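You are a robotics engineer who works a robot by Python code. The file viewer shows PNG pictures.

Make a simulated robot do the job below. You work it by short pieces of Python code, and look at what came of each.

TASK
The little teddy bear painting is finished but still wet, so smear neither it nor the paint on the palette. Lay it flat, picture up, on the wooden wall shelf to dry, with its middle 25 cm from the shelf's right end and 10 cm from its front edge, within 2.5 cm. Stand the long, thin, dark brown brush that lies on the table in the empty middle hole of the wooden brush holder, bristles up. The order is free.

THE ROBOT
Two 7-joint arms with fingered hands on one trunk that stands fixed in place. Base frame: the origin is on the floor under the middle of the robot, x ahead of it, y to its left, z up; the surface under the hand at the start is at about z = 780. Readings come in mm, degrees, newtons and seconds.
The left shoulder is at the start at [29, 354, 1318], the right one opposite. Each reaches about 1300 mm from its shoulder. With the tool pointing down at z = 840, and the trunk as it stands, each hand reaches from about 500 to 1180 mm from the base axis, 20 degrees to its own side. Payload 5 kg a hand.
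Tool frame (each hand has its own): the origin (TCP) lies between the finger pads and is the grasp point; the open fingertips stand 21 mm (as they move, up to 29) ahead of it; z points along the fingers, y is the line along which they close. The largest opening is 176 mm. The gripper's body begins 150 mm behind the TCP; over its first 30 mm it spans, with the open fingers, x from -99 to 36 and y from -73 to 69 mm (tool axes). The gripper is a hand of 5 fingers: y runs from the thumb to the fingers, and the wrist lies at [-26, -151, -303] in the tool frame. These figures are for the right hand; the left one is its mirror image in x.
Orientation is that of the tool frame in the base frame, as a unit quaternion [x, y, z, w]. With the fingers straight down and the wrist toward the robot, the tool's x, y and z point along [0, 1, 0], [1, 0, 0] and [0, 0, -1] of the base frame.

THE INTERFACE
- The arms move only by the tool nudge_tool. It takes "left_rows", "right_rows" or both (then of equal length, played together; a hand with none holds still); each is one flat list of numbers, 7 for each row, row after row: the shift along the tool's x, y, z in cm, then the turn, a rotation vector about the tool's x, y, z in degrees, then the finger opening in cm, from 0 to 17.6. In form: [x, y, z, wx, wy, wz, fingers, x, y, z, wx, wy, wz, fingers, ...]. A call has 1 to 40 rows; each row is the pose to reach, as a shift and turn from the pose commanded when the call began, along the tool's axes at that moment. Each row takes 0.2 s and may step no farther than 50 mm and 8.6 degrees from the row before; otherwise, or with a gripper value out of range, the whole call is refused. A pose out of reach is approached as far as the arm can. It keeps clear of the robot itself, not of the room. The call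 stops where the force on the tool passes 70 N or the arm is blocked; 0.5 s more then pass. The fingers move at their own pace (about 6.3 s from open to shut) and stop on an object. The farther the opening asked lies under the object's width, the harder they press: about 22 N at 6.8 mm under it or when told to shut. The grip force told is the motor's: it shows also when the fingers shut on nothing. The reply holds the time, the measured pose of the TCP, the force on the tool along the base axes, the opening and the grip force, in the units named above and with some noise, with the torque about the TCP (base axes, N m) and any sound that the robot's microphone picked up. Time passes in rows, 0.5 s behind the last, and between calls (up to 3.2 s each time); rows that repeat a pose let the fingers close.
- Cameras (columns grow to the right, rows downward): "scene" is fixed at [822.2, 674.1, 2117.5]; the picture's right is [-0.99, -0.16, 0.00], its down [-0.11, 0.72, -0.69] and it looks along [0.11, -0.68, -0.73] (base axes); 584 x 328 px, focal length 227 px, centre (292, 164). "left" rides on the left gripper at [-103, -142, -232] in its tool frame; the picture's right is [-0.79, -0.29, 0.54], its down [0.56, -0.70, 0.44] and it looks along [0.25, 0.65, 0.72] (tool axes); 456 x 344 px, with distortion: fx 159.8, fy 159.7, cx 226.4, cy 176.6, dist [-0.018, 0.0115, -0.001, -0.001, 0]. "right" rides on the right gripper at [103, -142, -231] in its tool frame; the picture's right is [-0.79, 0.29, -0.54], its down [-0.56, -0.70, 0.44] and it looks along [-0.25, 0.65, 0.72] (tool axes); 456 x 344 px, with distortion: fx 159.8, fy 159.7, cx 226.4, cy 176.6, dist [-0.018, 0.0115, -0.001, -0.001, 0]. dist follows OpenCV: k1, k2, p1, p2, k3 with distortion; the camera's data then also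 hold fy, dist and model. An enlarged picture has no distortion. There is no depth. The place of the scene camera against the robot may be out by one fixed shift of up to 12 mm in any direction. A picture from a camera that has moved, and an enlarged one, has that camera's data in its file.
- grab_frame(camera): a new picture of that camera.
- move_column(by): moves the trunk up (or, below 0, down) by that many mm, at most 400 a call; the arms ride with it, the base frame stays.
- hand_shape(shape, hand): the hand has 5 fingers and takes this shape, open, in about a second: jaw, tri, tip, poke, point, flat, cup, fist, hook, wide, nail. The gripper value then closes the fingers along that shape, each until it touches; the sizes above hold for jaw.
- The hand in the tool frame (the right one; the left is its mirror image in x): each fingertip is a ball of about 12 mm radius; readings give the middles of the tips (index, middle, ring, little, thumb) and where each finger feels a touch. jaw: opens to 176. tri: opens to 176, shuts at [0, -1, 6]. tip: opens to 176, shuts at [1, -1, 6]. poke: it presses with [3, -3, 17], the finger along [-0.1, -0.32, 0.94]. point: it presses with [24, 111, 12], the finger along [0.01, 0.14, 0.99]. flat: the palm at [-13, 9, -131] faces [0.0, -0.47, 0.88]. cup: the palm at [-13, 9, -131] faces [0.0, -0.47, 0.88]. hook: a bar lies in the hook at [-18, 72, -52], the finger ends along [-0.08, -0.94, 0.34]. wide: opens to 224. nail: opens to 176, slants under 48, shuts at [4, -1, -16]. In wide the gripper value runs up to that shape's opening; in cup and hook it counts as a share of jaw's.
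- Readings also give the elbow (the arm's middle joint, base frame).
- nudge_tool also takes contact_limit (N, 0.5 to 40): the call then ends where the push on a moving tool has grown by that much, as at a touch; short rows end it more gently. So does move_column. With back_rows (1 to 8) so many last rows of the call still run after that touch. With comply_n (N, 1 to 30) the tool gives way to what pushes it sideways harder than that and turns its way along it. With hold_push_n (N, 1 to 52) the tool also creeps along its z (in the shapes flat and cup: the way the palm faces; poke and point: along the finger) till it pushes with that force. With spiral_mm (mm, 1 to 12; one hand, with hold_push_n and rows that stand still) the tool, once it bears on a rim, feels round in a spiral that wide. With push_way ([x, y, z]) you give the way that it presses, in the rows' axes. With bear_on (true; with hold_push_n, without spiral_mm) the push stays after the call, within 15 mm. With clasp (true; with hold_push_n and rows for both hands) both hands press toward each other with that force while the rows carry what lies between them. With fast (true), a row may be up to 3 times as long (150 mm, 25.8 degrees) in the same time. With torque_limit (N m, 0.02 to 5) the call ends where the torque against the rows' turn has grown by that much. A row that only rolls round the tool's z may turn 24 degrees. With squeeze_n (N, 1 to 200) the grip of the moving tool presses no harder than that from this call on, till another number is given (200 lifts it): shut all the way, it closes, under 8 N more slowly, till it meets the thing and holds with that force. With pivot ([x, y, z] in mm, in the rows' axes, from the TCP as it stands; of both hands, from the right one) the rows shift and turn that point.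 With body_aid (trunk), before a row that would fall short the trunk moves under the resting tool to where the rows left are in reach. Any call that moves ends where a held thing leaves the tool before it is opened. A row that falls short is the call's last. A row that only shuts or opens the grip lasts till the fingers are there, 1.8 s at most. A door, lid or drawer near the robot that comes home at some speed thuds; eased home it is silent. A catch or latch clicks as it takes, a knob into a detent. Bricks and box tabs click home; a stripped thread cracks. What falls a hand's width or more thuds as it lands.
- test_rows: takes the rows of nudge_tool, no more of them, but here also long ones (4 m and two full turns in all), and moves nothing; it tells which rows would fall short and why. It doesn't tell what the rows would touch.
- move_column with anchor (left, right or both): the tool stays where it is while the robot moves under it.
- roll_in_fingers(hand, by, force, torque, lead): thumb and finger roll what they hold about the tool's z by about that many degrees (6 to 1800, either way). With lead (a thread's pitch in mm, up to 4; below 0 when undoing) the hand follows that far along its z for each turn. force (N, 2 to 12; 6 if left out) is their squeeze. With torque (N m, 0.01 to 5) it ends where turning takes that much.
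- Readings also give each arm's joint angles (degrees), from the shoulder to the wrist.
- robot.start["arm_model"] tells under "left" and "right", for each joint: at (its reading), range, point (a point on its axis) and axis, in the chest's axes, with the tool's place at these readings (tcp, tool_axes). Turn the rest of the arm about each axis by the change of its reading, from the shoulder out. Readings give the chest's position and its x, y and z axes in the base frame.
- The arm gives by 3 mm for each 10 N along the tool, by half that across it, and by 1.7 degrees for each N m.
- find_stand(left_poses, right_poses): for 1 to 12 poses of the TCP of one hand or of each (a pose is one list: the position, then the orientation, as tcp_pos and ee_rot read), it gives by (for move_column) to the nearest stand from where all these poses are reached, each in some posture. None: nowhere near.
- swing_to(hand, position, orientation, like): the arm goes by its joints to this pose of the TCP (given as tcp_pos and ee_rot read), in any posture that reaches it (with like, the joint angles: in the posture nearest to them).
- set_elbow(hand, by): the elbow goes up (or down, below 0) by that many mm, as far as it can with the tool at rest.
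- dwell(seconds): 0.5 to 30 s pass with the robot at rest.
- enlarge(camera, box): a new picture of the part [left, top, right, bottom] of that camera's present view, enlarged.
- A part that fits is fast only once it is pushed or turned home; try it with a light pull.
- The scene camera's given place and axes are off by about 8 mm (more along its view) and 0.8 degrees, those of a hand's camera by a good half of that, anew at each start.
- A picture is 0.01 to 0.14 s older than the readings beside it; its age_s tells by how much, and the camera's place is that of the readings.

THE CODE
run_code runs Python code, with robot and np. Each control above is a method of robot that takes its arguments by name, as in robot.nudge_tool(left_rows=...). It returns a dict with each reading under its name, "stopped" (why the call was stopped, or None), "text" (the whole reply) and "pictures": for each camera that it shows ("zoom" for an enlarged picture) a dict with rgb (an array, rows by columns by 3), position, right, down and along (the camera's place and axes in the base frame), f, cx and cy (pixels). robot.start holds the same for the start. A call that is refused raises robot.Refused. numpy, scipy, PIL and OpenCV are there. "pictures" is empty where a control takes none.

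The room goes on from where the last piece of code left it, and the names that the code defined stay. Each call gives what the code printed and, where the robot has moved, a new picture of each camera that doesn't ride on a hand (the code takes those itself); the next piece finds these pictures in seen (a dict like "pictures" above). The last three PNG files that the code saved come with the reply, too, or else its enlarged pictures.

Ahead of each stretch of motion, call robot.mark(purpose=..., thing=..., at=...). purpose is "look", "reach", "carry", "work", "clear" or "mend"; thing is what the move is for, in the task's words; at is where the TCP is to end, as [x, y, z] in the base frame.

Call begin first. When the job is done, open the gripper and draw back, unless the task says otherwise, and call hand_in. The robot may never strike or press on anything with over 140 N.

Request:
begin()

```text
The code runs in /workdir/runs/start0.
time: 0.0
left_tcp_pos: [892.7, 232.0, 1605.6]
left_ee_rot: [0.707, 0.707, 0.001, -0.001]
left_ft_force: [-0.7, 0.7, -0.5]
left_torque: [-0.06, 0.01, 0.03]
left_width: 175.6
left_gripper_force: 0.0
left_shape: jaw
left_fingertips: [[-10.7, 99.7, 5.7], [19.1, 100.4, 7.1], [48.5, 100.8, -0.7], [74.2, 98.1, -32.4], [-0.2, -101.2, 4.4]]
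left_joint angles: [117.1, 7.8, -40.1, 44.7, 43.9, -110.8, 22.0]
left_elbow: [469.2, 398.4, 1553.0]
right_tcp_pos: [498.4, -436.9, 1661.9]
right_ee_rot: [0.708, 0.707, 0.0, 0.0]
right_ft_force: [-0.2, 0.3, 0.0]
right_torque: [-0.01, 0.05, -0.01]
right_width: 175.8
right_gripper_force: 0.0
right_shape: jaw
right_fingertips: [[10.9, 100.3, 6.2], [-18.9, 99.8, 6.9], [-47.4, 100.4, -0.1], [-74.8, 97.8, -32.8], [0.2, -100.6, 4.2]]
right_joint angles: [150.7, 51.8, -79.4, 91.6, -75.1, 116.2, -135.5]
right_elbow: [199.0, -723.3, 1607.6]
trunk travel left (down, up): [-476.0, 325.0]
chest position: [28.5, -0.9, 1317.2]
chest axes: [[0.9987, 0.0, -0.0517], [0.0, 1.0, 0.0], [0.0517, 0.0, 0.9987]]
at 0 s; pictures: scene
```

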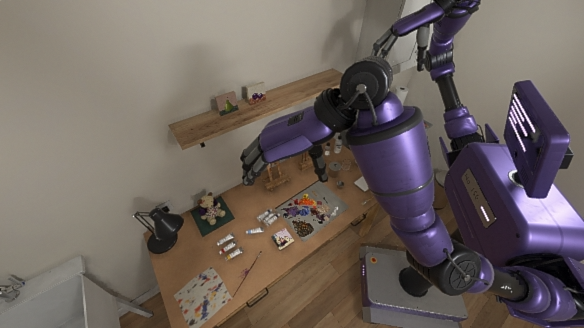

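```python
from PIL import Image
import json
print(robot.start.keys())
print(robot.start['arm_model'])
def sv(p,name,scale=1):
    im=Image.fromarray(np.asarray(p['rgb']).astype(np.uint8))
    if scale!=1: im=im.resize((int(im.width*scale),int(im.height*scale)),Image.LANCZOS)
    im.save(name)
S=robot.start['pictures']['scene']
print({k:v for k,v in S.items() if k!='rgb'})
L=robot.grab_frame(camera='left')['pictures']['left']
Rr=robot.grab_frame(camera='right')['pictures']['right']
print({k:v for k,v in L.items() if k!='rgb'})
sv(L,'l.png',2);sv(Rr,'r.png',2)
z=robot.enlarge(camera='scene',box=[140,130,400,328])
print(z['text'])
Z=z['pictures']['zoom'];print({k:v for k,v in Z.items() if k!='rgb'},Z['rgb'].shape)
sv(Z,'z.png')
```

```text
dict_keys(['stopped', 'text', 'time', 'left_tcp_pos', 'left_ee_rot', 'left_ft_force', 'left_torque', 'left_width', 'left_gripper_force', 'left_shape', 'left_fingertips', 'left_joint angles', 'left_elbow', 'right_tcp_pos', 'right_ee_rot', 'right_ft_force', 'right_torque', 'right_width', 'right_gripper_force', 'right_shape', 'right_fingertips', 'right_joint angles', 'right_elbow', 'trunk travel left (down, up)', 'chest position', 'chest axes', 'pictures', 'arm_model'])
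{'left': {'at': [117.12, 7.85, -40.14, 44.65, 43.94, -110.8, 22.01], 'range': [[-66.0, 170.0], [-23.0, 147.0], [-147.0, 147.0], [2.0, 144.0], [-164.0, 164.0], [-115.0, 115.0], [-172.0, 172.0]], 'point': [[0.9, 268.4, -0.2], [0.9, 354.2, -0.2], [132.0, 374.6, 69.3], [427.4, 398.9, 257.9], [520.1, 367.3, 374.2], [653.4, 257.1, 635.5], [689.3, 257.3, 593.8]], 'axis': [[0.0, -1.0, 0.0], [-0.4687, 0.0, 0.8833], [-0.8751, -0.1366, -0.4643], [0.3943, -0.7574, -0.5204], [-0.4253, 0.3516, -0.8339], [-0.2813, -0.9272, -0.2474], [-0.6531, -0.0039, 0.7573]], 'slides': [False, False, False, False, False, False, False], 'tcp': [823.8, 232.1, 343.3], 'tool_axes': [[-0.0027, 1.0, 0.0028], [0.9978, 0.0026, 0.0659], [0.0659, 0.003, -0.9978]]}, 'right': {'at': [150.74, 51.84, -79.35, 91.56, -75.08, 116.21, -135.51], 'range': [[-66.0, 170.0], [-23.0, 147.0], [-147.0, 147.0], [2.0, 144.0], [-164.0, 164.0], [-115.0, 115.0], [-172.0, 172.0]], 'point': [[0.9, -268.3, -0.2], [0.9, -354.1, -0.2], [45.0, -471.8, 81.2], [155.3, -724.2, 299.3], [195.4, -659.8, 431.0], [257.2, -462.9, 666.7], [293.1, -463.0, 625.1]], 'axis': [[0.0, -1.0, 0.0], [0.8794, 0.0, -0.4761], [0.2942, -0.7862, 0.5434], [-0.9334, -0.1142, 0.3401], [0.1973, 0.6285, 0.7524], [-0.5299, 0.7141, -0.4575], [0.6528, -0.0009, -0.7575]], 'slides': [False, False, False, False, False, False, False], 'tcp': [427.5, -436.9, 374.6], 'tool_axes': [[0.0014, 1.0, 0.0], [0.9979, -0.0014, 0.0655], [0.0655, -0.0001, -0.9979]]}}
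{'position': array([ 822.2,  674.1, 2117.5]), 'right': array([-0.9875, -0.1574,  0.    ]), 'down': array([-0.1145,  0.7179, -0.6867]), 'along': array([ 0.1081, -0.6781, -0.727 ]), 'f': 227.3, 'cx': 292.0, 'cy': 164.0, 'age_s': 0.063}
{'position': array([ 750.8,  127.6, 1836.2]), 'right': array([-0.2852, -0.7898, -0.5431]), 'down': array([-0.7039,  0.5571, -0.4406]), 'along': array([ 0.6505,  0.2565, -0.7148]), 'f': 159.8, 'cx': 226.4, 'cy': 176.6, 'fy': 159.7, 'dist': array([-0.018 ,  0.0115, -0.001 , -0.001 ,  0.    ]), 'model': 'radial', 'age_s': 0.024}
1.66 times; it has an f, cx and cy of its own
{'position': array([ 822.2,  674.1, 2117.5]), 'right': array([-0.9875, -0.1574,  0.    ]), 'down': array([-0.1145,  0.7179, -0.6867]), 'along': array([ 0.1081, -0.6781, -0.727 ]), 'f': 376.6, 'cx': 328.4, 'cy': 56.3, 'age_s': 0.063} (328, 584, 3)
at 0 s; pictures: l.png, r.png, z.png
```

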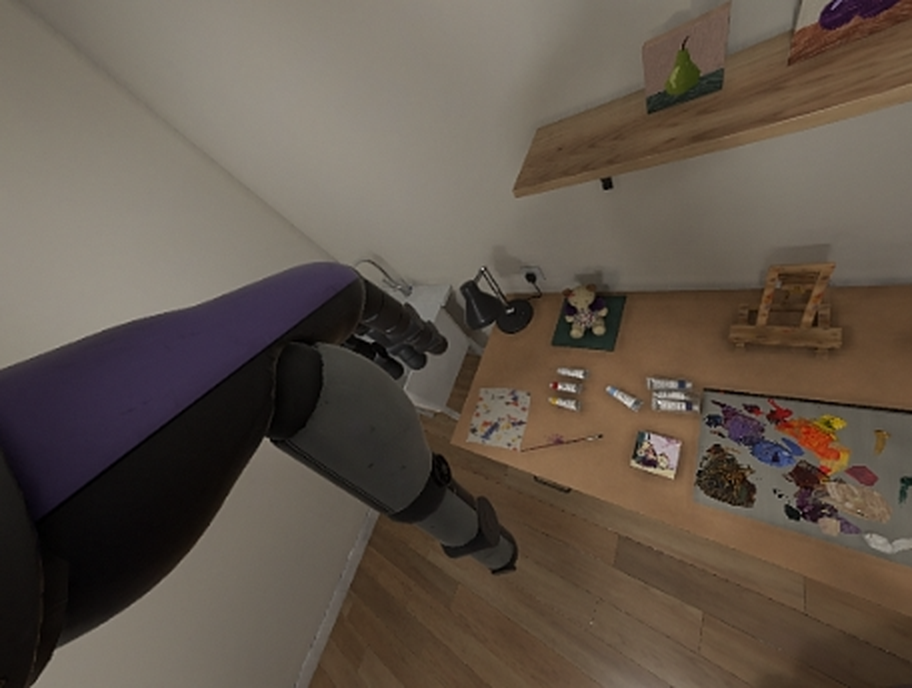

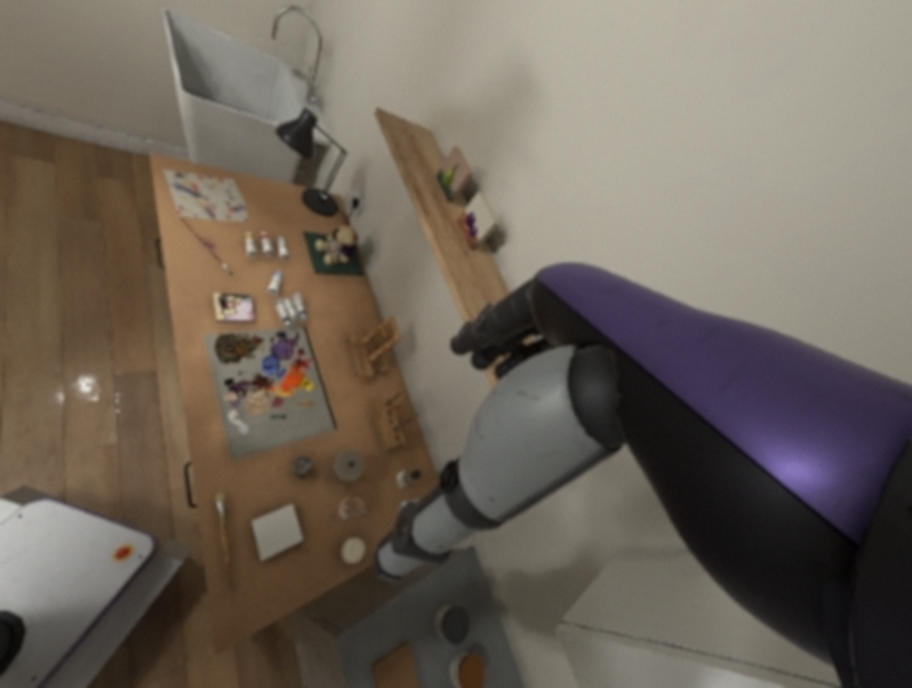

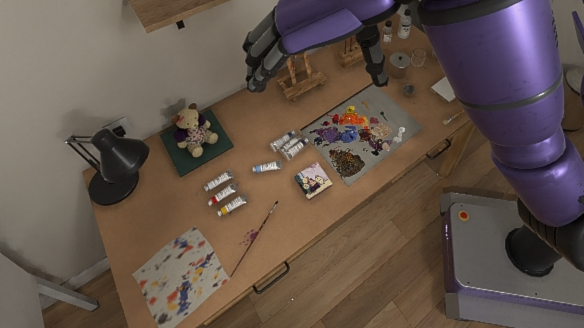

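```python
import cv2
from scipy.spatial.transform import Rotation as Rot
def zoom(cam,box,name=None,scale=2):
    p=robot.enlarge(camera=cam,box=list(box))['pictures']['zoom']
    if name: sv(p,name,scale)
    return p
def ray(p,u,v):
    if 'dist' in p and p.get('dist') is not None and np.any(p['dist']):
        K=np.array([[p['f'],0,p['cx']],[0,p.get('fy',p['f']),p['cy']],[0,0,1]])
        x,y=cv2.undistortPoints(np.array([[[u,v]]],float),K,np.array(p['dist']))[0,0]
    else:
        x=(u-p['cx'])/p['f'];y=(v-p['cy'])/p.get('fy',p['f'])
    d=np.array(p['along'])+x*np.array(p['right'])+y*np.array(p['down'])
    return np.array(p['position'],float),d/np.linalg.norm(d)
def onz(p,u,v,z):
    o,d=ray(p,u,v);return o+d*(z-o[2])/d[2]
def tri(*rays):
    A=np.zeros((3,3));b=np.zeros(3)
    for o,d in rays:
        M=np.eye(3)-np.outer(d,d);A+=M;b+=M@o
    X=np.linalg.solve(A,b)
    return X,[round(float(np.linalg.norm(np.cross(X-o,d))),1) for o,d in rays]
def proj(p,X):
    d=np.array(X,float)-p['position']
    x=d@p['right']/(d@p['along']);y=d@p['down']/(d@p['along'])
    if 'dist' in p and p.get('dist') is not None and np.any(p['dist']):
        k1,k2,p1,p2,k3=p['dist'];r2=x*x+y*y;s=1+k1*r2+k2*r2*r2+k3*r2**3
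        x,y=x*s+2*p1*x*y+p2*(r2+2*x*x),y*s+p1*(r2+2*y*y)+2*p2*x*y
    return np.array([p['cx']+p['f']*x,p['cy']+p.get('fy',p['f'])*y])
np.set_printoptions(precision=1,suppress=True)
A1=zoom('scene',[235,215,332,270],'a.png')
A2=zoom('left',[285,195,361,252],'b.png')
A3=zoom('right',[150,150,250,226],'c.png')
for p in (A1,A2,A3): print({k:v for k,v in p.items() if k!='rgb'},p['rgb'].shape)
```

```text
{'position': array([ 822.2,  674.1, 2117.5]), 'right': array([-1. , -0.2,  0. ]), 'down': array([-0.1,  0.7, -0.7]), 'along': array([ 0.1, -0.7, -0.7]), 'f': 1355.7, 'cx': 342.7, 'cy': -304.1, 'age_s': 0.063} (328, 584, 3)
{'position': array([ 750.8,  127.6, 1836.2]), 'right': array([-0.3, -0.8, -0.5]), 'down': array([-0.7,  0.6, -0.4]), 'along': array([ 0.7,  0.3, -0.7]), 'f': 943.8, 'cx': -347.6, 'cy': -106.6, 'age_s': 0.024} (347, 456, 3)
{'position': array([ 357. , -332.4, 1893.9]), 'right': array([ 0.3, -0.8,  0.5]), 'down': array([-0.7, -0.6, -0.4]), 'along': array([ 0.6, -0.3, -0.7]), 'f': 725.5, 'cx': 348.2, 'cy': 121.0, 'age_s': 0.044} (347, 456, 3)
at 0 s; pictures: a.png, b.png, c.png
```

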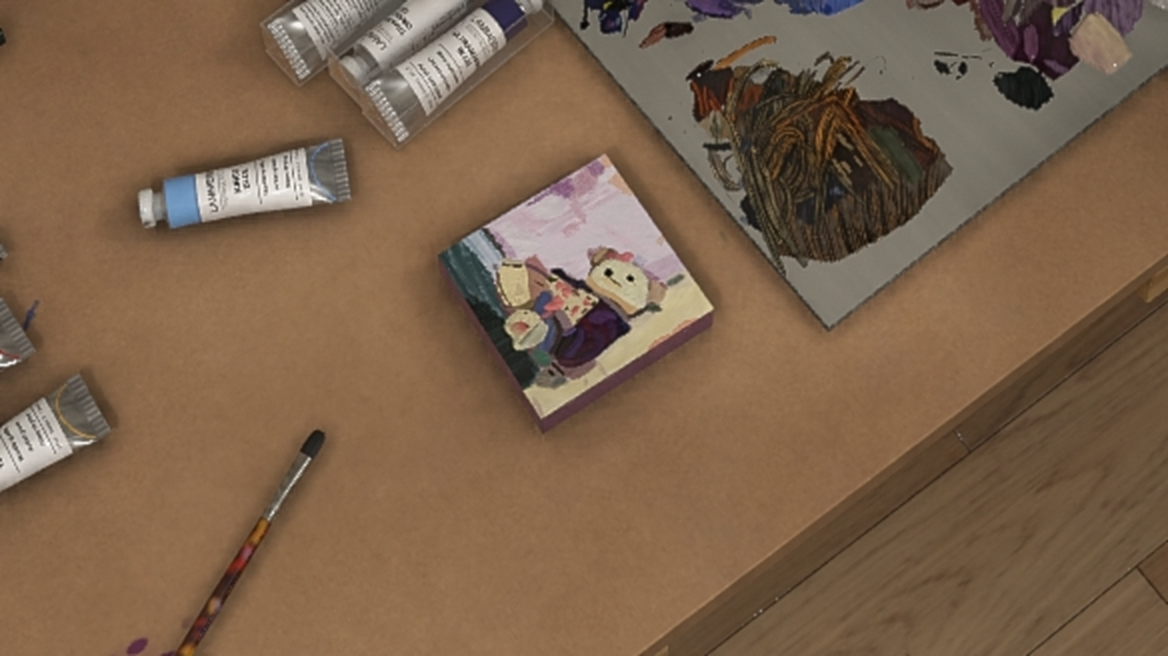

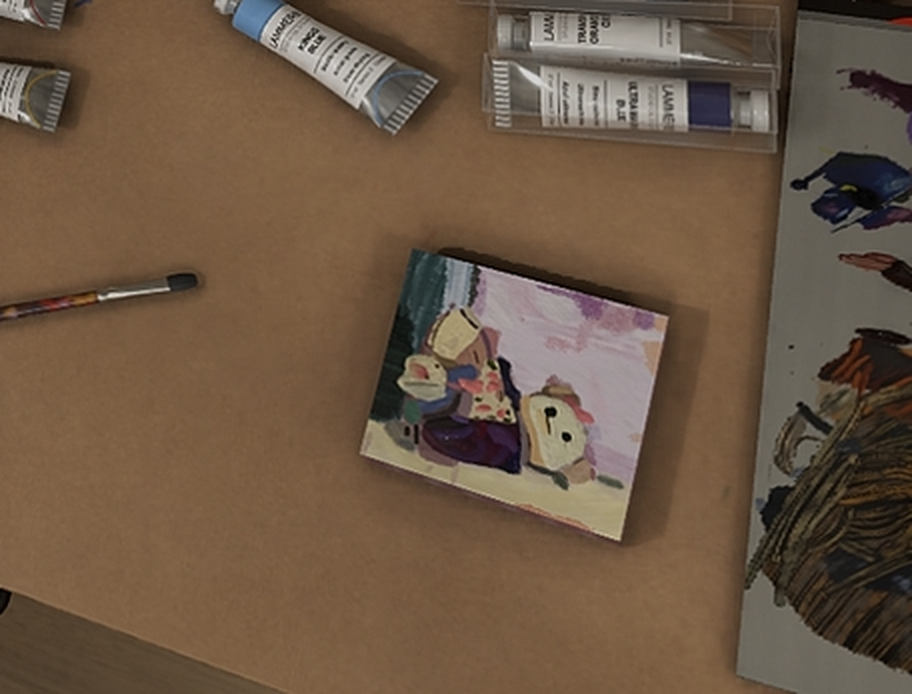

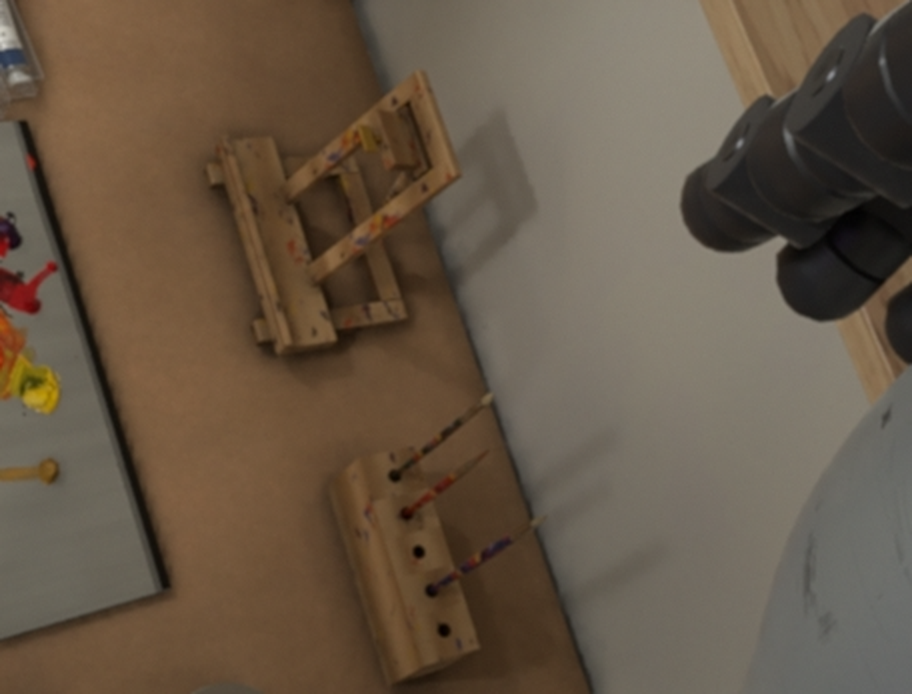

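```python
np.set_printoptions(precision=3,suppress=True)
B1=zoom('scene',[205,245,302,300],'a.png')
B2=zoom('left',[245,195,321,252],'b.png')
B3=zoom('scene',[275,130,372,185],'c.png')
```

```text
at 0 s; pictures: a.png, b.png, c.png
```

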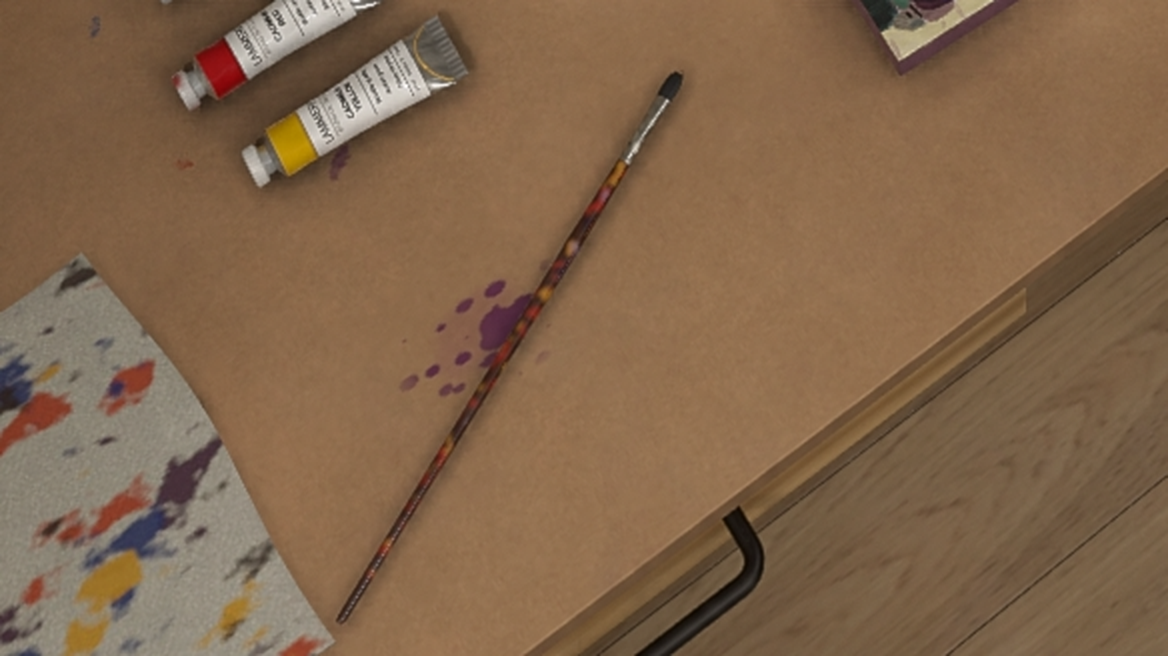

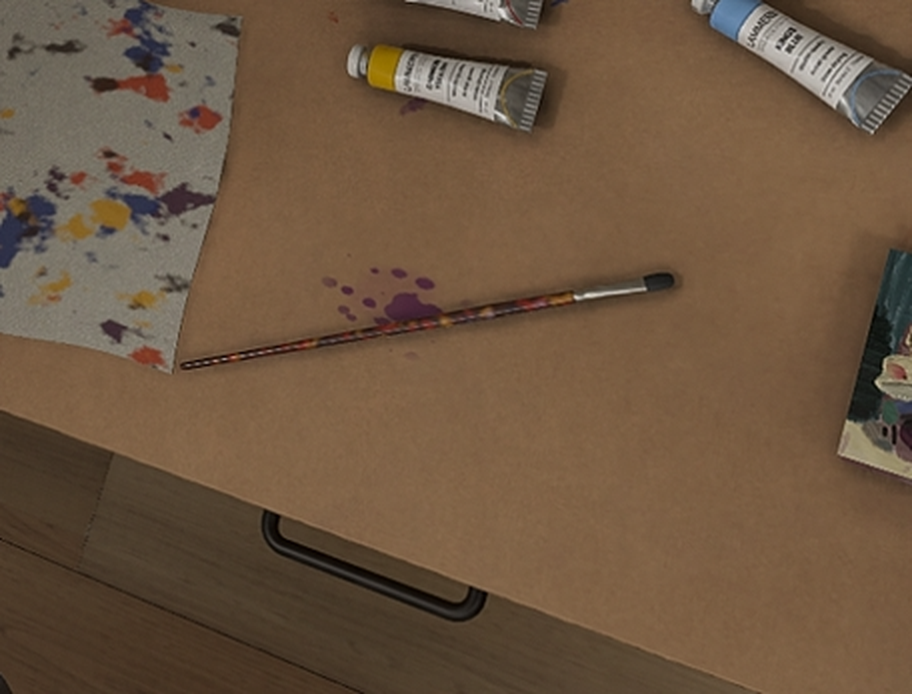

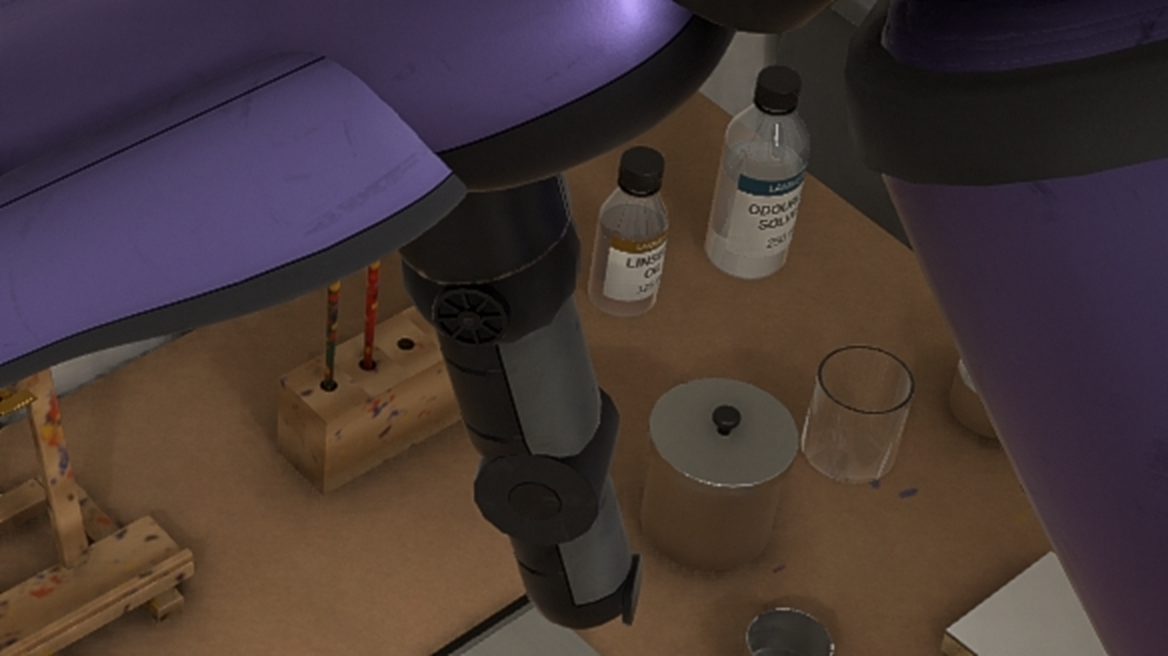

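```python
C1=zoom('right',[90,210,220,310],'a.png')
C2=zoom('scene',[160,55,360,167],'b.png')
C3=zoom('right',[170,185,226,235],'c.png')
```

```text
at 0 s; pictures: a.png, b.png, c.png
```

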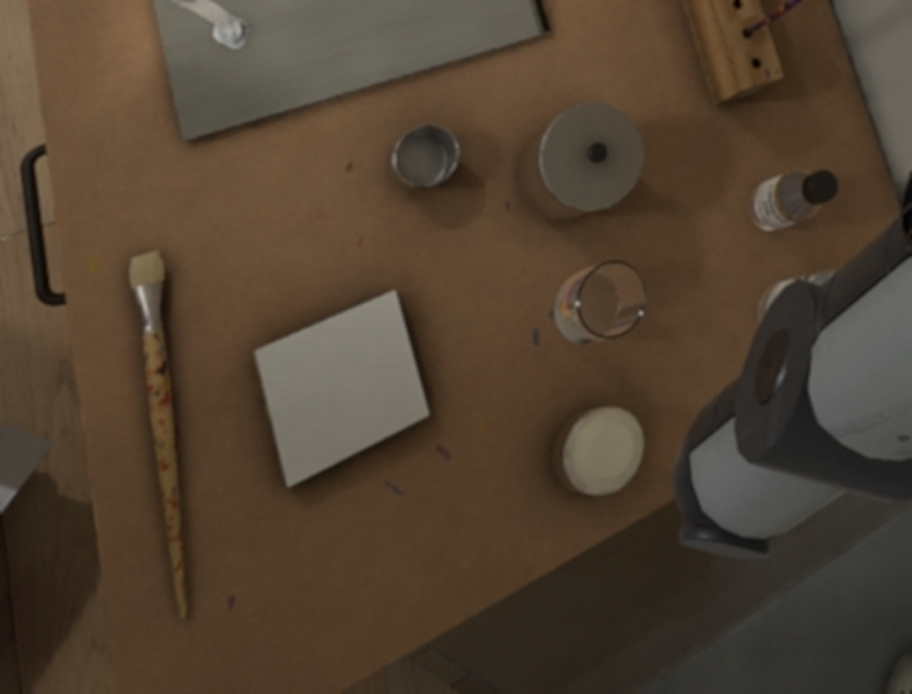

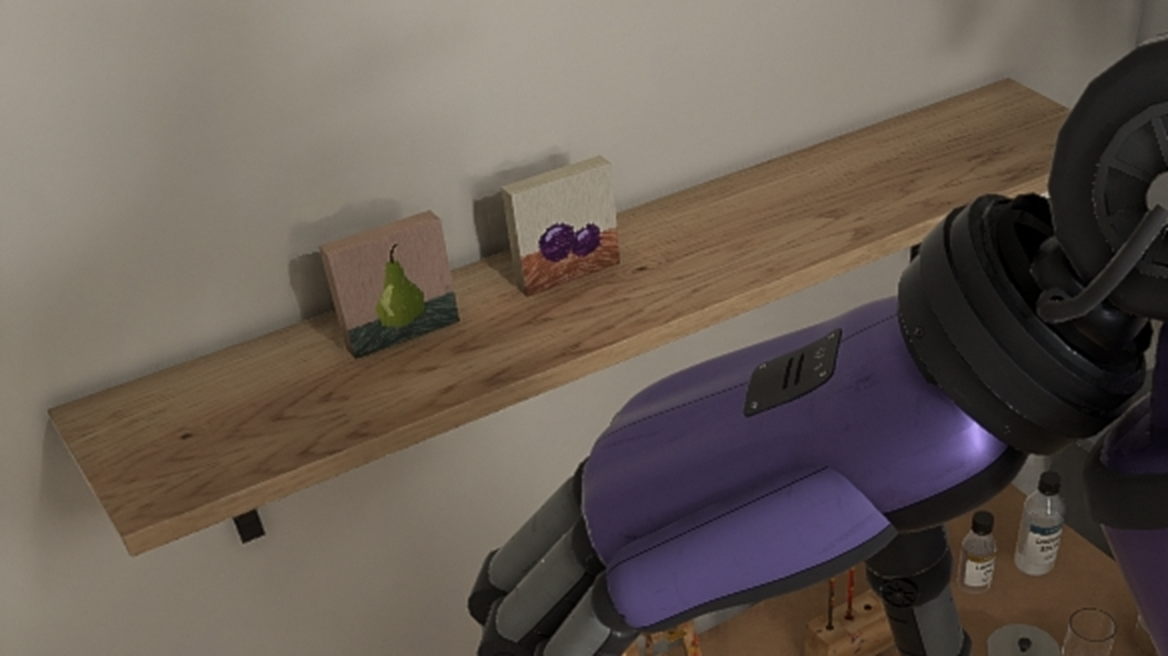

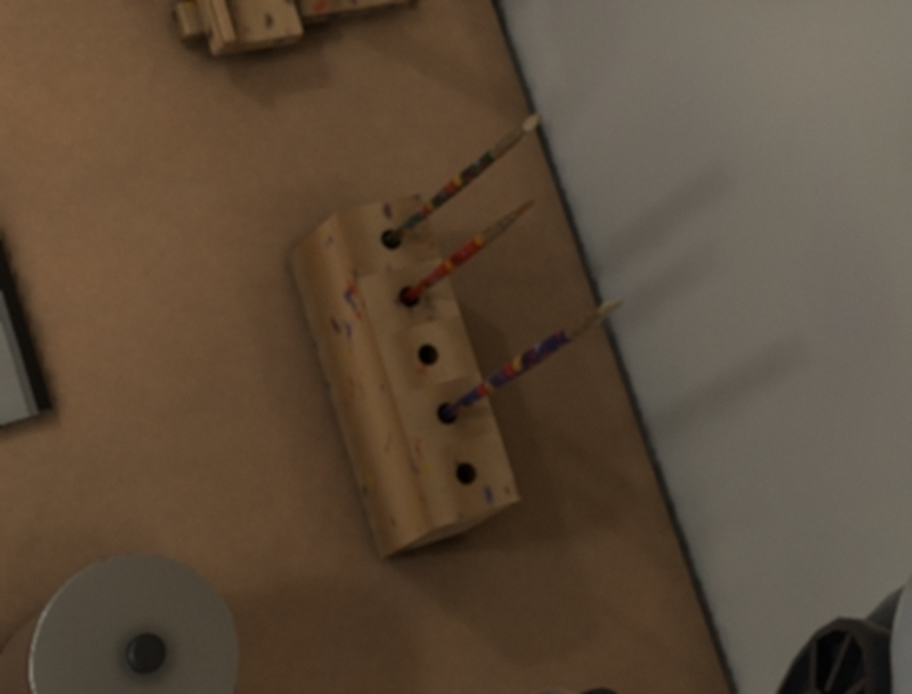

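```python
D1=zoom('right',[75,100,165,168],'a.png')
D2=zoom('right',[170,45,280,128],'b.png')
D3=zoom('left',[250,0,400,113],'c.png')
```

```text
at 0 s; pictures: a.png, b.png, c.png
```

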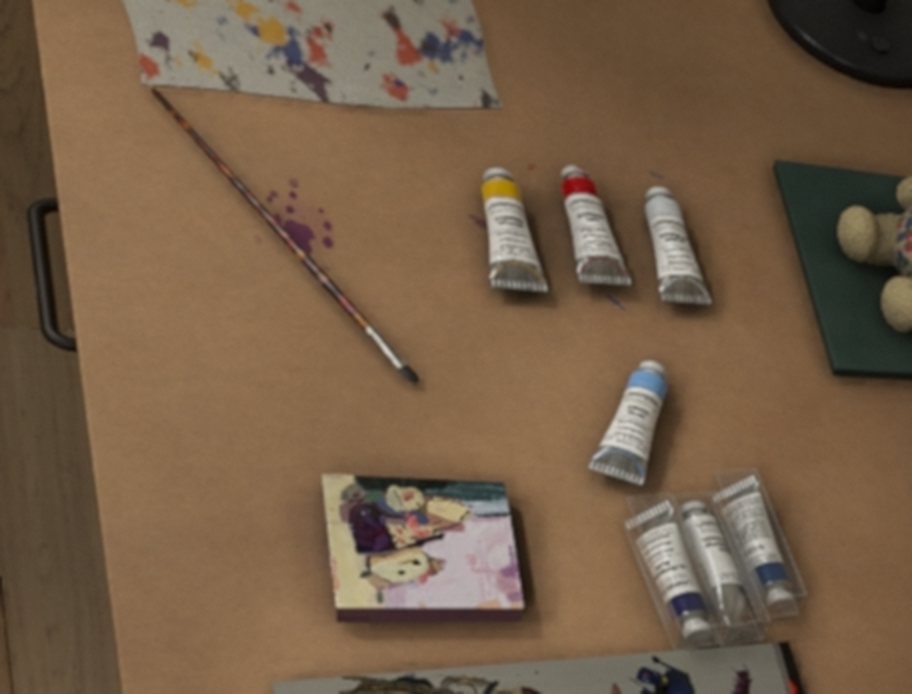

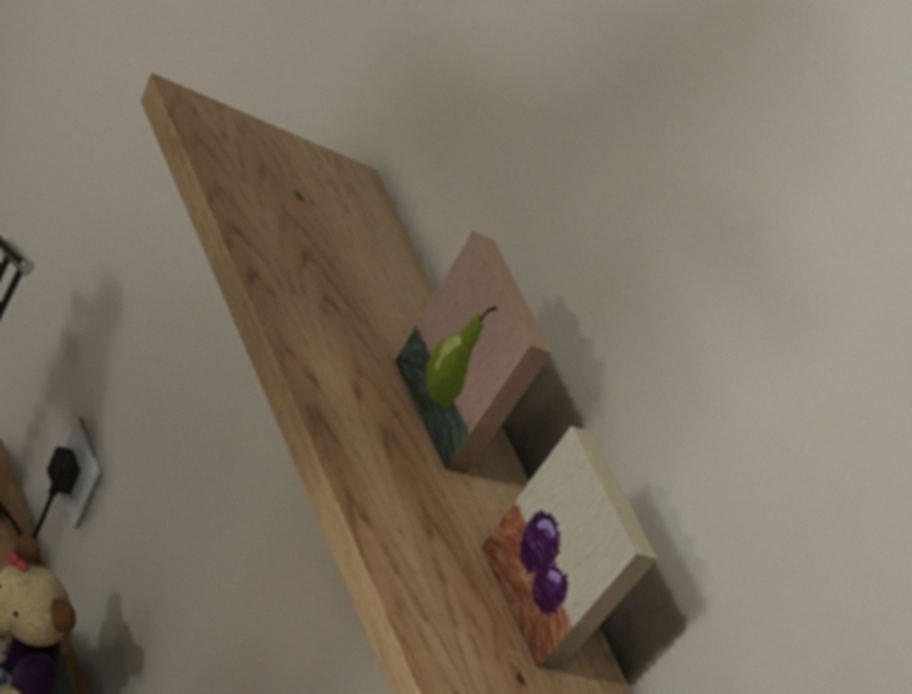

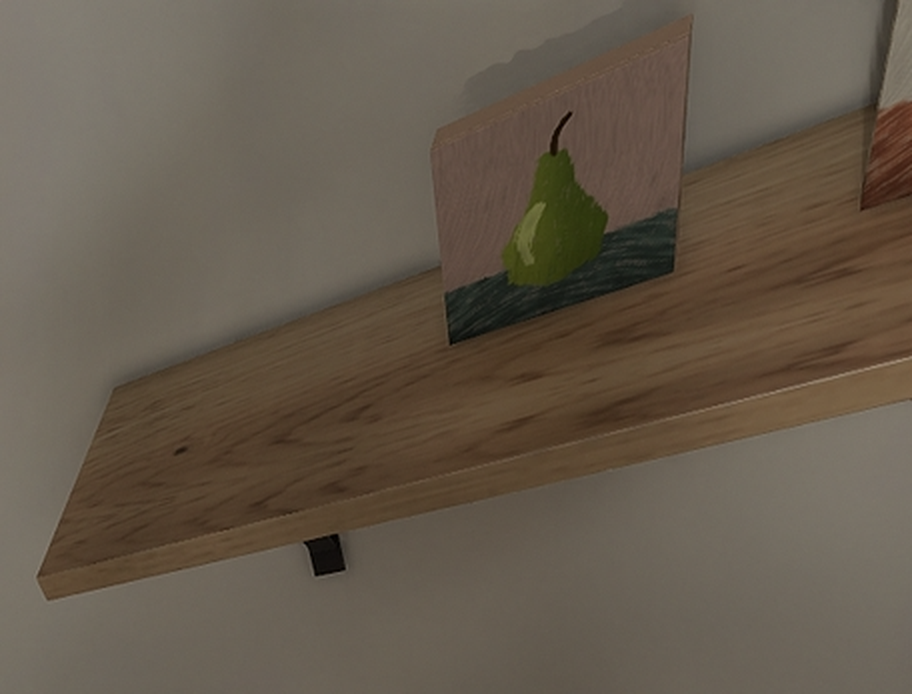

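```python
E1=zoom('right',[215,140,305,208],'a.png')
E2=zoom('left',[336,110,456,290],'b.png')
E3=zoom('scene',[255,170,365,245],'c.png')
```

```text
at 0 s; pictures: a.png, b.png, c.png
```

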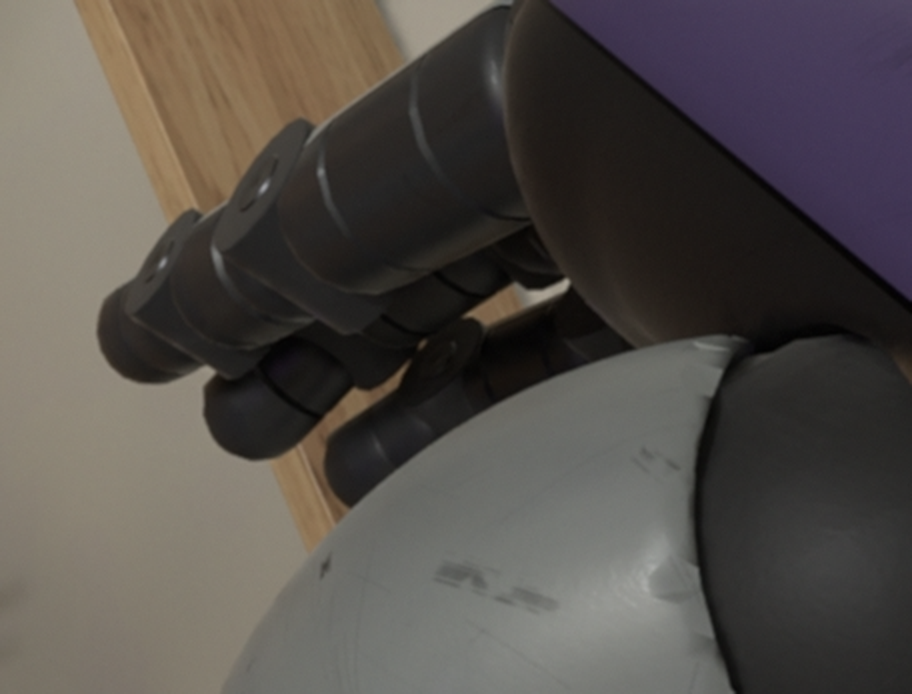

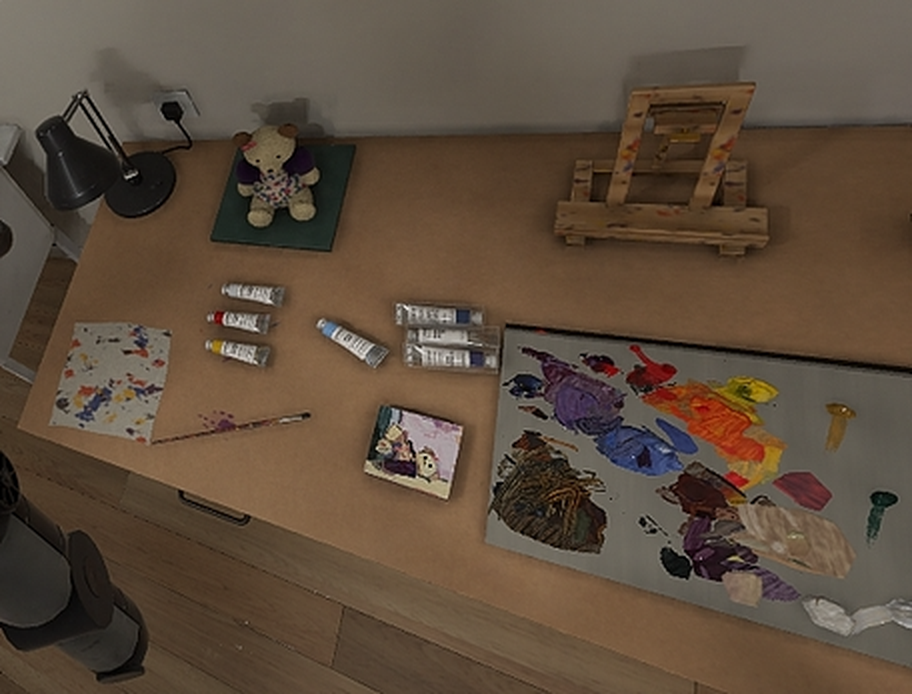

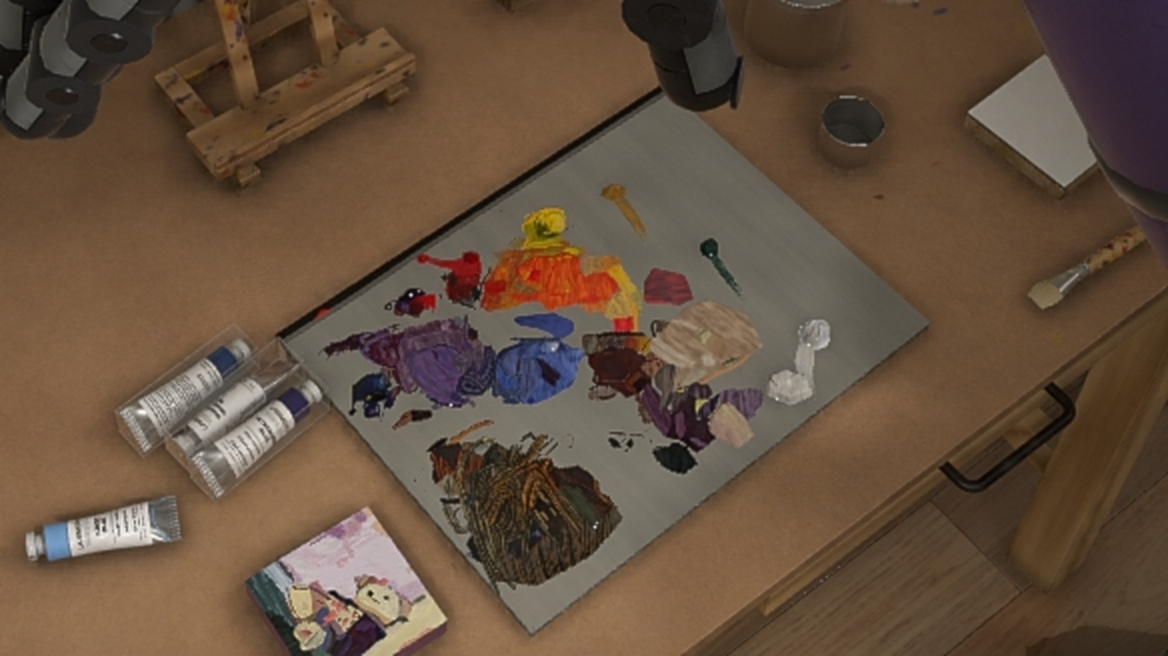

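```python
from scipy.optimize import least_squares
OBS=[]
def add(p,cam,s=2,**pts):
    for k,(U,V) in pts.items(): OBS.append((k,p,cam,U/s,V/s))
add(A1,'scene',pg=(439,255),pp=(605,154),pr=(714,308),pl=(540,418),plb=(543,432),prb=(714,322),palNL=(829,329))
add(A2,'left',pg=(413,249),pp=(669,317),pr=(621,540),pl=(360,453),palNL=(737,675))
add(D1,'right',pl=(322,475),pg=(505,483),pp=(524,608),pr=(336,607),prb=(338,620),btip=(417,381),bend=(154,90),bfer=(367,329),spot=(328,242))
add(B1,'scene',btip=(679,72),bend=(341,621),bfer=(625,162),spot=(495,288))
add(B2,'left',btip=(675,280),bend=(181,367),bfer=(575,296),spot=(425,283))
add(C2,'scene',sBL=(49,411),sFL=(125,538),sFLb=(132,556),knot=(186,436),pearL=(355,358),pearR=(459,321),plumL=(528,295),plumR=(620,262))
add(D2,'right',sFL=(154,74),sFLb=(142,100),sBL=(376,169),knot=(299,196),pearL=(397,360),pearR=(448,467),plumL=(484,547),plumR=(540,666))
add(D3,'left',sBL=(115,388),sFL=(38,576),sFLb=(48,600),knot=(181,451),pearL=(450,345),pearR=(674,271),plumL=(862,210))
add(B3,'scene',h1=(329,385),h2=(368,365),h3=(406,344),knob=(727,416))
add(C3,'right',h1=(391,239),h2=(409,296),h3=(428,355),knob=(146,652))
add(E3,'scene',palNR=(929,323),wcan=(968,111),wcan2=(1063,187))
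add(C1,'right',palNR=(186,139),wcan=(396,291),wcan2=(254,351))
CI={'scene':0,'left':1,'right':2}
CAL=np.zeros((3,6))
def corr(p,cam,cal=None):
    c=(CAL if cal is None else cal)[CI[cam]]
    M=np.array([p['right'],p['down'],p['along']],float).T
    U,_,Vt=np.linalg.svd(M);M=U@Vt
    q=dict(p);q['position']=np.array(p['position'])+M@c[:3]
    M2=M@Rot.from_rotvec(np.radians(c[3:])).as_matrix()
    q['right'],q['down'],q['along']=M2.T
    return q
EXTRA=[]
def BA(verbose=True):
    global CAL,P
    names=sorted({o[0] for o in OBS})
    names=[n for n in names if len({tuple(np.round(o[1]['position'],-1)) for o in OBS if o[0]==n})>1 or n in KNOWN]
    X0=[KNOWN[n][0] if n in KNOWN else tri(*[ray(o[1],o[3],o[4]) for o in OBS if o[0]==n])[0] for n in names]
    ob=[o for o in OBS if o[0] in names]
    sig=np.array([[7,7,9,.5,.5,.5],[3,3,3,.3,.3,.3],[3,3,3,.3,.3,.3]])
    def res(x,det=False):
        cal=x[:18].reshape(3,6);X=dict(zip(names,x[18:].reshape(-1,3)))
        r=[];cache={}
        for n,p,cam,u,v in ob:
            if id(p) not in cache: cache[id(p)]=corr(p,cam,cal)
            s=np.hypot(0.7,p['f']*0.0007)
            r+=list((proj(cache[id(p)],X[n])-[u,v])/s)
        if det: return np.array(r).reshape(-1,2)
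        r+=list((cal/sig).ravel())
        for n in names:
            if n in KNOWN: r+=list((X[n]-KNOWN[n][0])/KNOWN[n][1])
        for f in EXTRA: r+=list(np.atleast_1d(f(X)))
        return np.array(r)
    s=least_squares(res,np.r_[CAL.ravel(),np.ravel(X0)],loss='soft_l1',f_scale=2)
    CAL=s.x[:18].reshape(3,6);P=dict(zip(names,s.x[18:].reshape(-1,3)))
    d=res(s.x,True)
    if verbose:
        print(CAL)
        for n in names: print(n,np.round(P[n],1),[round(float(np.linalg.norm(e)),1) for e,o in zip(d,ob) if o[0]==n])
KNOWN={}
BA()
```

```text
[[ 3.64   2.65   6.027 -0.12   0.436 -0.019]
 [-2.256  0.702 -0.73  -0.046  0.117  0.041]
 [ 1.339  0.493  1.52   0.09   0.132  0.135]]
bend [1161.1  414.2  772.2] [0.5, 0.1, 0.7]
bfer [1089.1  203.5  774.3] [0.6, 0.1, 0.6]
btip [1073.4  156.2  774.4] [0.5, 0.4, 0.6]
h1 [ 919.8 -544.9  837.2] [0.1, 0.1]
h2 [ 897.1 -567.6  836.7] [0.3, 0.2]
h3 [ 874.2 -591.2  836.1] [0.1, 0.0]
knob [ 666.9 -526.1  869.9] [0.2, 0.1]
knot [1424.6 -117.1 1424. ] [0.5, 0.6, 0.1]
palNL [830.5  64.4 772. ] [0.1, 0.1]
palNR [ 552.7 -235.5  774.4] [0.7, 0.5]
pearL [1327.6 -244.1 1424. ] [0.5, 0.3, 0.5]
pearR [1255.1 -316.3 1424.5] [0.6, 0.6, 0.5]
pg [1034.1   63.2  787. ] [0.4, 0.3, 0.3]
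pl [965.5 139.1 787.1] [0.6, 0.0, 0.5]
plumL [1205.8 -366.  1423.8] [0.9, 0.2, 0.3]
plumR [1133.6 -437.7 1424.2] [0.0, 0.0]
pp [958.8  -5.9 787.2] [0.1, 0.1, 0.1]
pr [889.2  69.8 788.9] [0.3, 0.7, 0.6]
prb [889.5  69.7 772.1] [0.4, 0.4]
sBL [1555.9 -133.7 1423.1] [0.7, 0.2, 0.3]
sFL [1416.4    5.2 1423.8] [0.7, 0.1, 0.7]
sFLb [1416.5    6.5 1404. ] [0.6, 0.3, 0.2]
spot [1135.4  268.6  770. ] [0.0, 0.1, 0.0]
wcan [ 517.7 -444.9  787.2] [0.0, 0.0]
wcan2 [ 441.8 -375.1  787.7] [0.8, 0.5]
at 0 s; pictures: none, as the robot has not moved
```

```python
def Z(p,cam,U,V,z,s=2): return onz(corr(p,cam),U/s,V/s,z)
def RY(p,cam,U,V,s=2): return ray(corr(p,cam),U/s,V/s)
sBR=Z(C2,'scene',1008,78,1423.8);print(sBR, np.linalg.norm(sBR-P['sBL']))
u=(sBR-P['sBL']);u[2]=0;u/=np.linalg.norm(u);w=np.array([-u[1],u[0],0]);print(u,w,np.degrees(np.arctan2(w[1],w[0])))
ez=np.array([0,0,1.])
DM=np.array([u,w,ez])
def dk(X): return DM@np.array(X)
def bs(D): return DM.T@np.array(D,float)
for n in P: print(n,np.round(dk(P[n])))
print('sBR',dk(sBR), 'right edge',dk(Z(C2,'scene',1068,108,1423.8)),'front',dk(Z(C2,'scene',1048,177,1423.8)))
print('front r',dk(Z(E1,'right',92,0,1423.8)),dk(Z(E1,'right',335,520,1423.8)),'back',dk(Z(E1,'right',378,0,1423.8)),dk(Z(E1,'right',518,300,1423.8)))
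for n,(U,V) in dict(h4=(447,413),h5=(466,473),c1=(519,497),c2=(438,531),c3=(335,214),c4=(420,196)).items(): print(n,dk(Z(C3,'right',U,V,836.5)))
print('holder base',dk(Z(C3,'right',385,557,770)),dk(Z(C3,'right',293,258,770)),'wall',dk(Z(C3,'right',610,330,770)))
print('table front',dk(Z(E3,'scene',690,650,770)),dk(Z(E3,'scene',1160,290,770)),dk(Z(B1,'scene',530,650,770)))
F1=zoom('scene',[275,55,372,110],'a.png')
F2=zoom('left',[400,100,456,200],'b.png')
F3=zoom('scene',[300,0,584,200],'c.png')
```

```text
[ 775.419 -909.194 1423.8  ] 1100.2591104424978
[-0.709 -0.705  0.   ] [ 0.705 -0.709  0.   ] -45.18152657120523
bend [-1116.   525.   772.]
bfer [-916.  623.  774.]
btip [-872.  646.  774.]
h1 [-268. 1035.  837.]
h2 [-236. 1035.  837.]
h3 [-203. 1036.  836.]
knob [-102.  843.  870.]
knot [-928. 1087. 1424.]
palNL [-635.  540.  772.]
palNR [-226.  557.  774.]
pearL [-770. 1109. 1424.]
pearR [-667. 1109. 1425.]
pg [-778.  684.  787.]
pl [-783.  582.  787.]
plumL [-597. 1109. 1424.]
plumR [-496. 1110. 1424.]
pp [-676.  680.  787.]
pr [-680.  577.  789.]
prb [-680.  578.  772.]
sBL [-1009.  1191.  1423.]
sFL [-1008.   995.  1424.]
sFLb [-1009.   994.  1404.]
spot [-995.  610.  770.]
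wcan [-54. 680. 787.]
wcan2 [-49. 578. 788.]
sBR [  90.819 1191.495 1423.8  ] right edge [  93.212 1094.383 1423.8  ] front [ -38.626  991.227 1423.8  ]
front r [-391.535  983.111 1423.8  ] [-122.814  994.839 1423.8  ] back [-403.061 1194.611 1423.8  ] [-213.531 1189.286 1423.8  ]
h4 [-171.487 1035.686  836.5  ]
h5 [-139.086 1035.617  836.5  ]
c1 [-119.112 1060.284  836.5  ]
c2 [-115.574 1011.044  836.5  ]
c3 [-288.539 1008.928  836.5  ]
c4 [-288.25  1059.572  836.5  ]
holder base [-117.489 1010.584  770.   ] [-286.268 1010.074  770.   ] wall [-201.11  1186.708  770.   ]
table front [-551.425  467.177  770.   ] [-50.742 470.668 770.   ] [-1054.162   466.967   770.   ]
at 0 s; pictures: a.png, b.png, c.png
```

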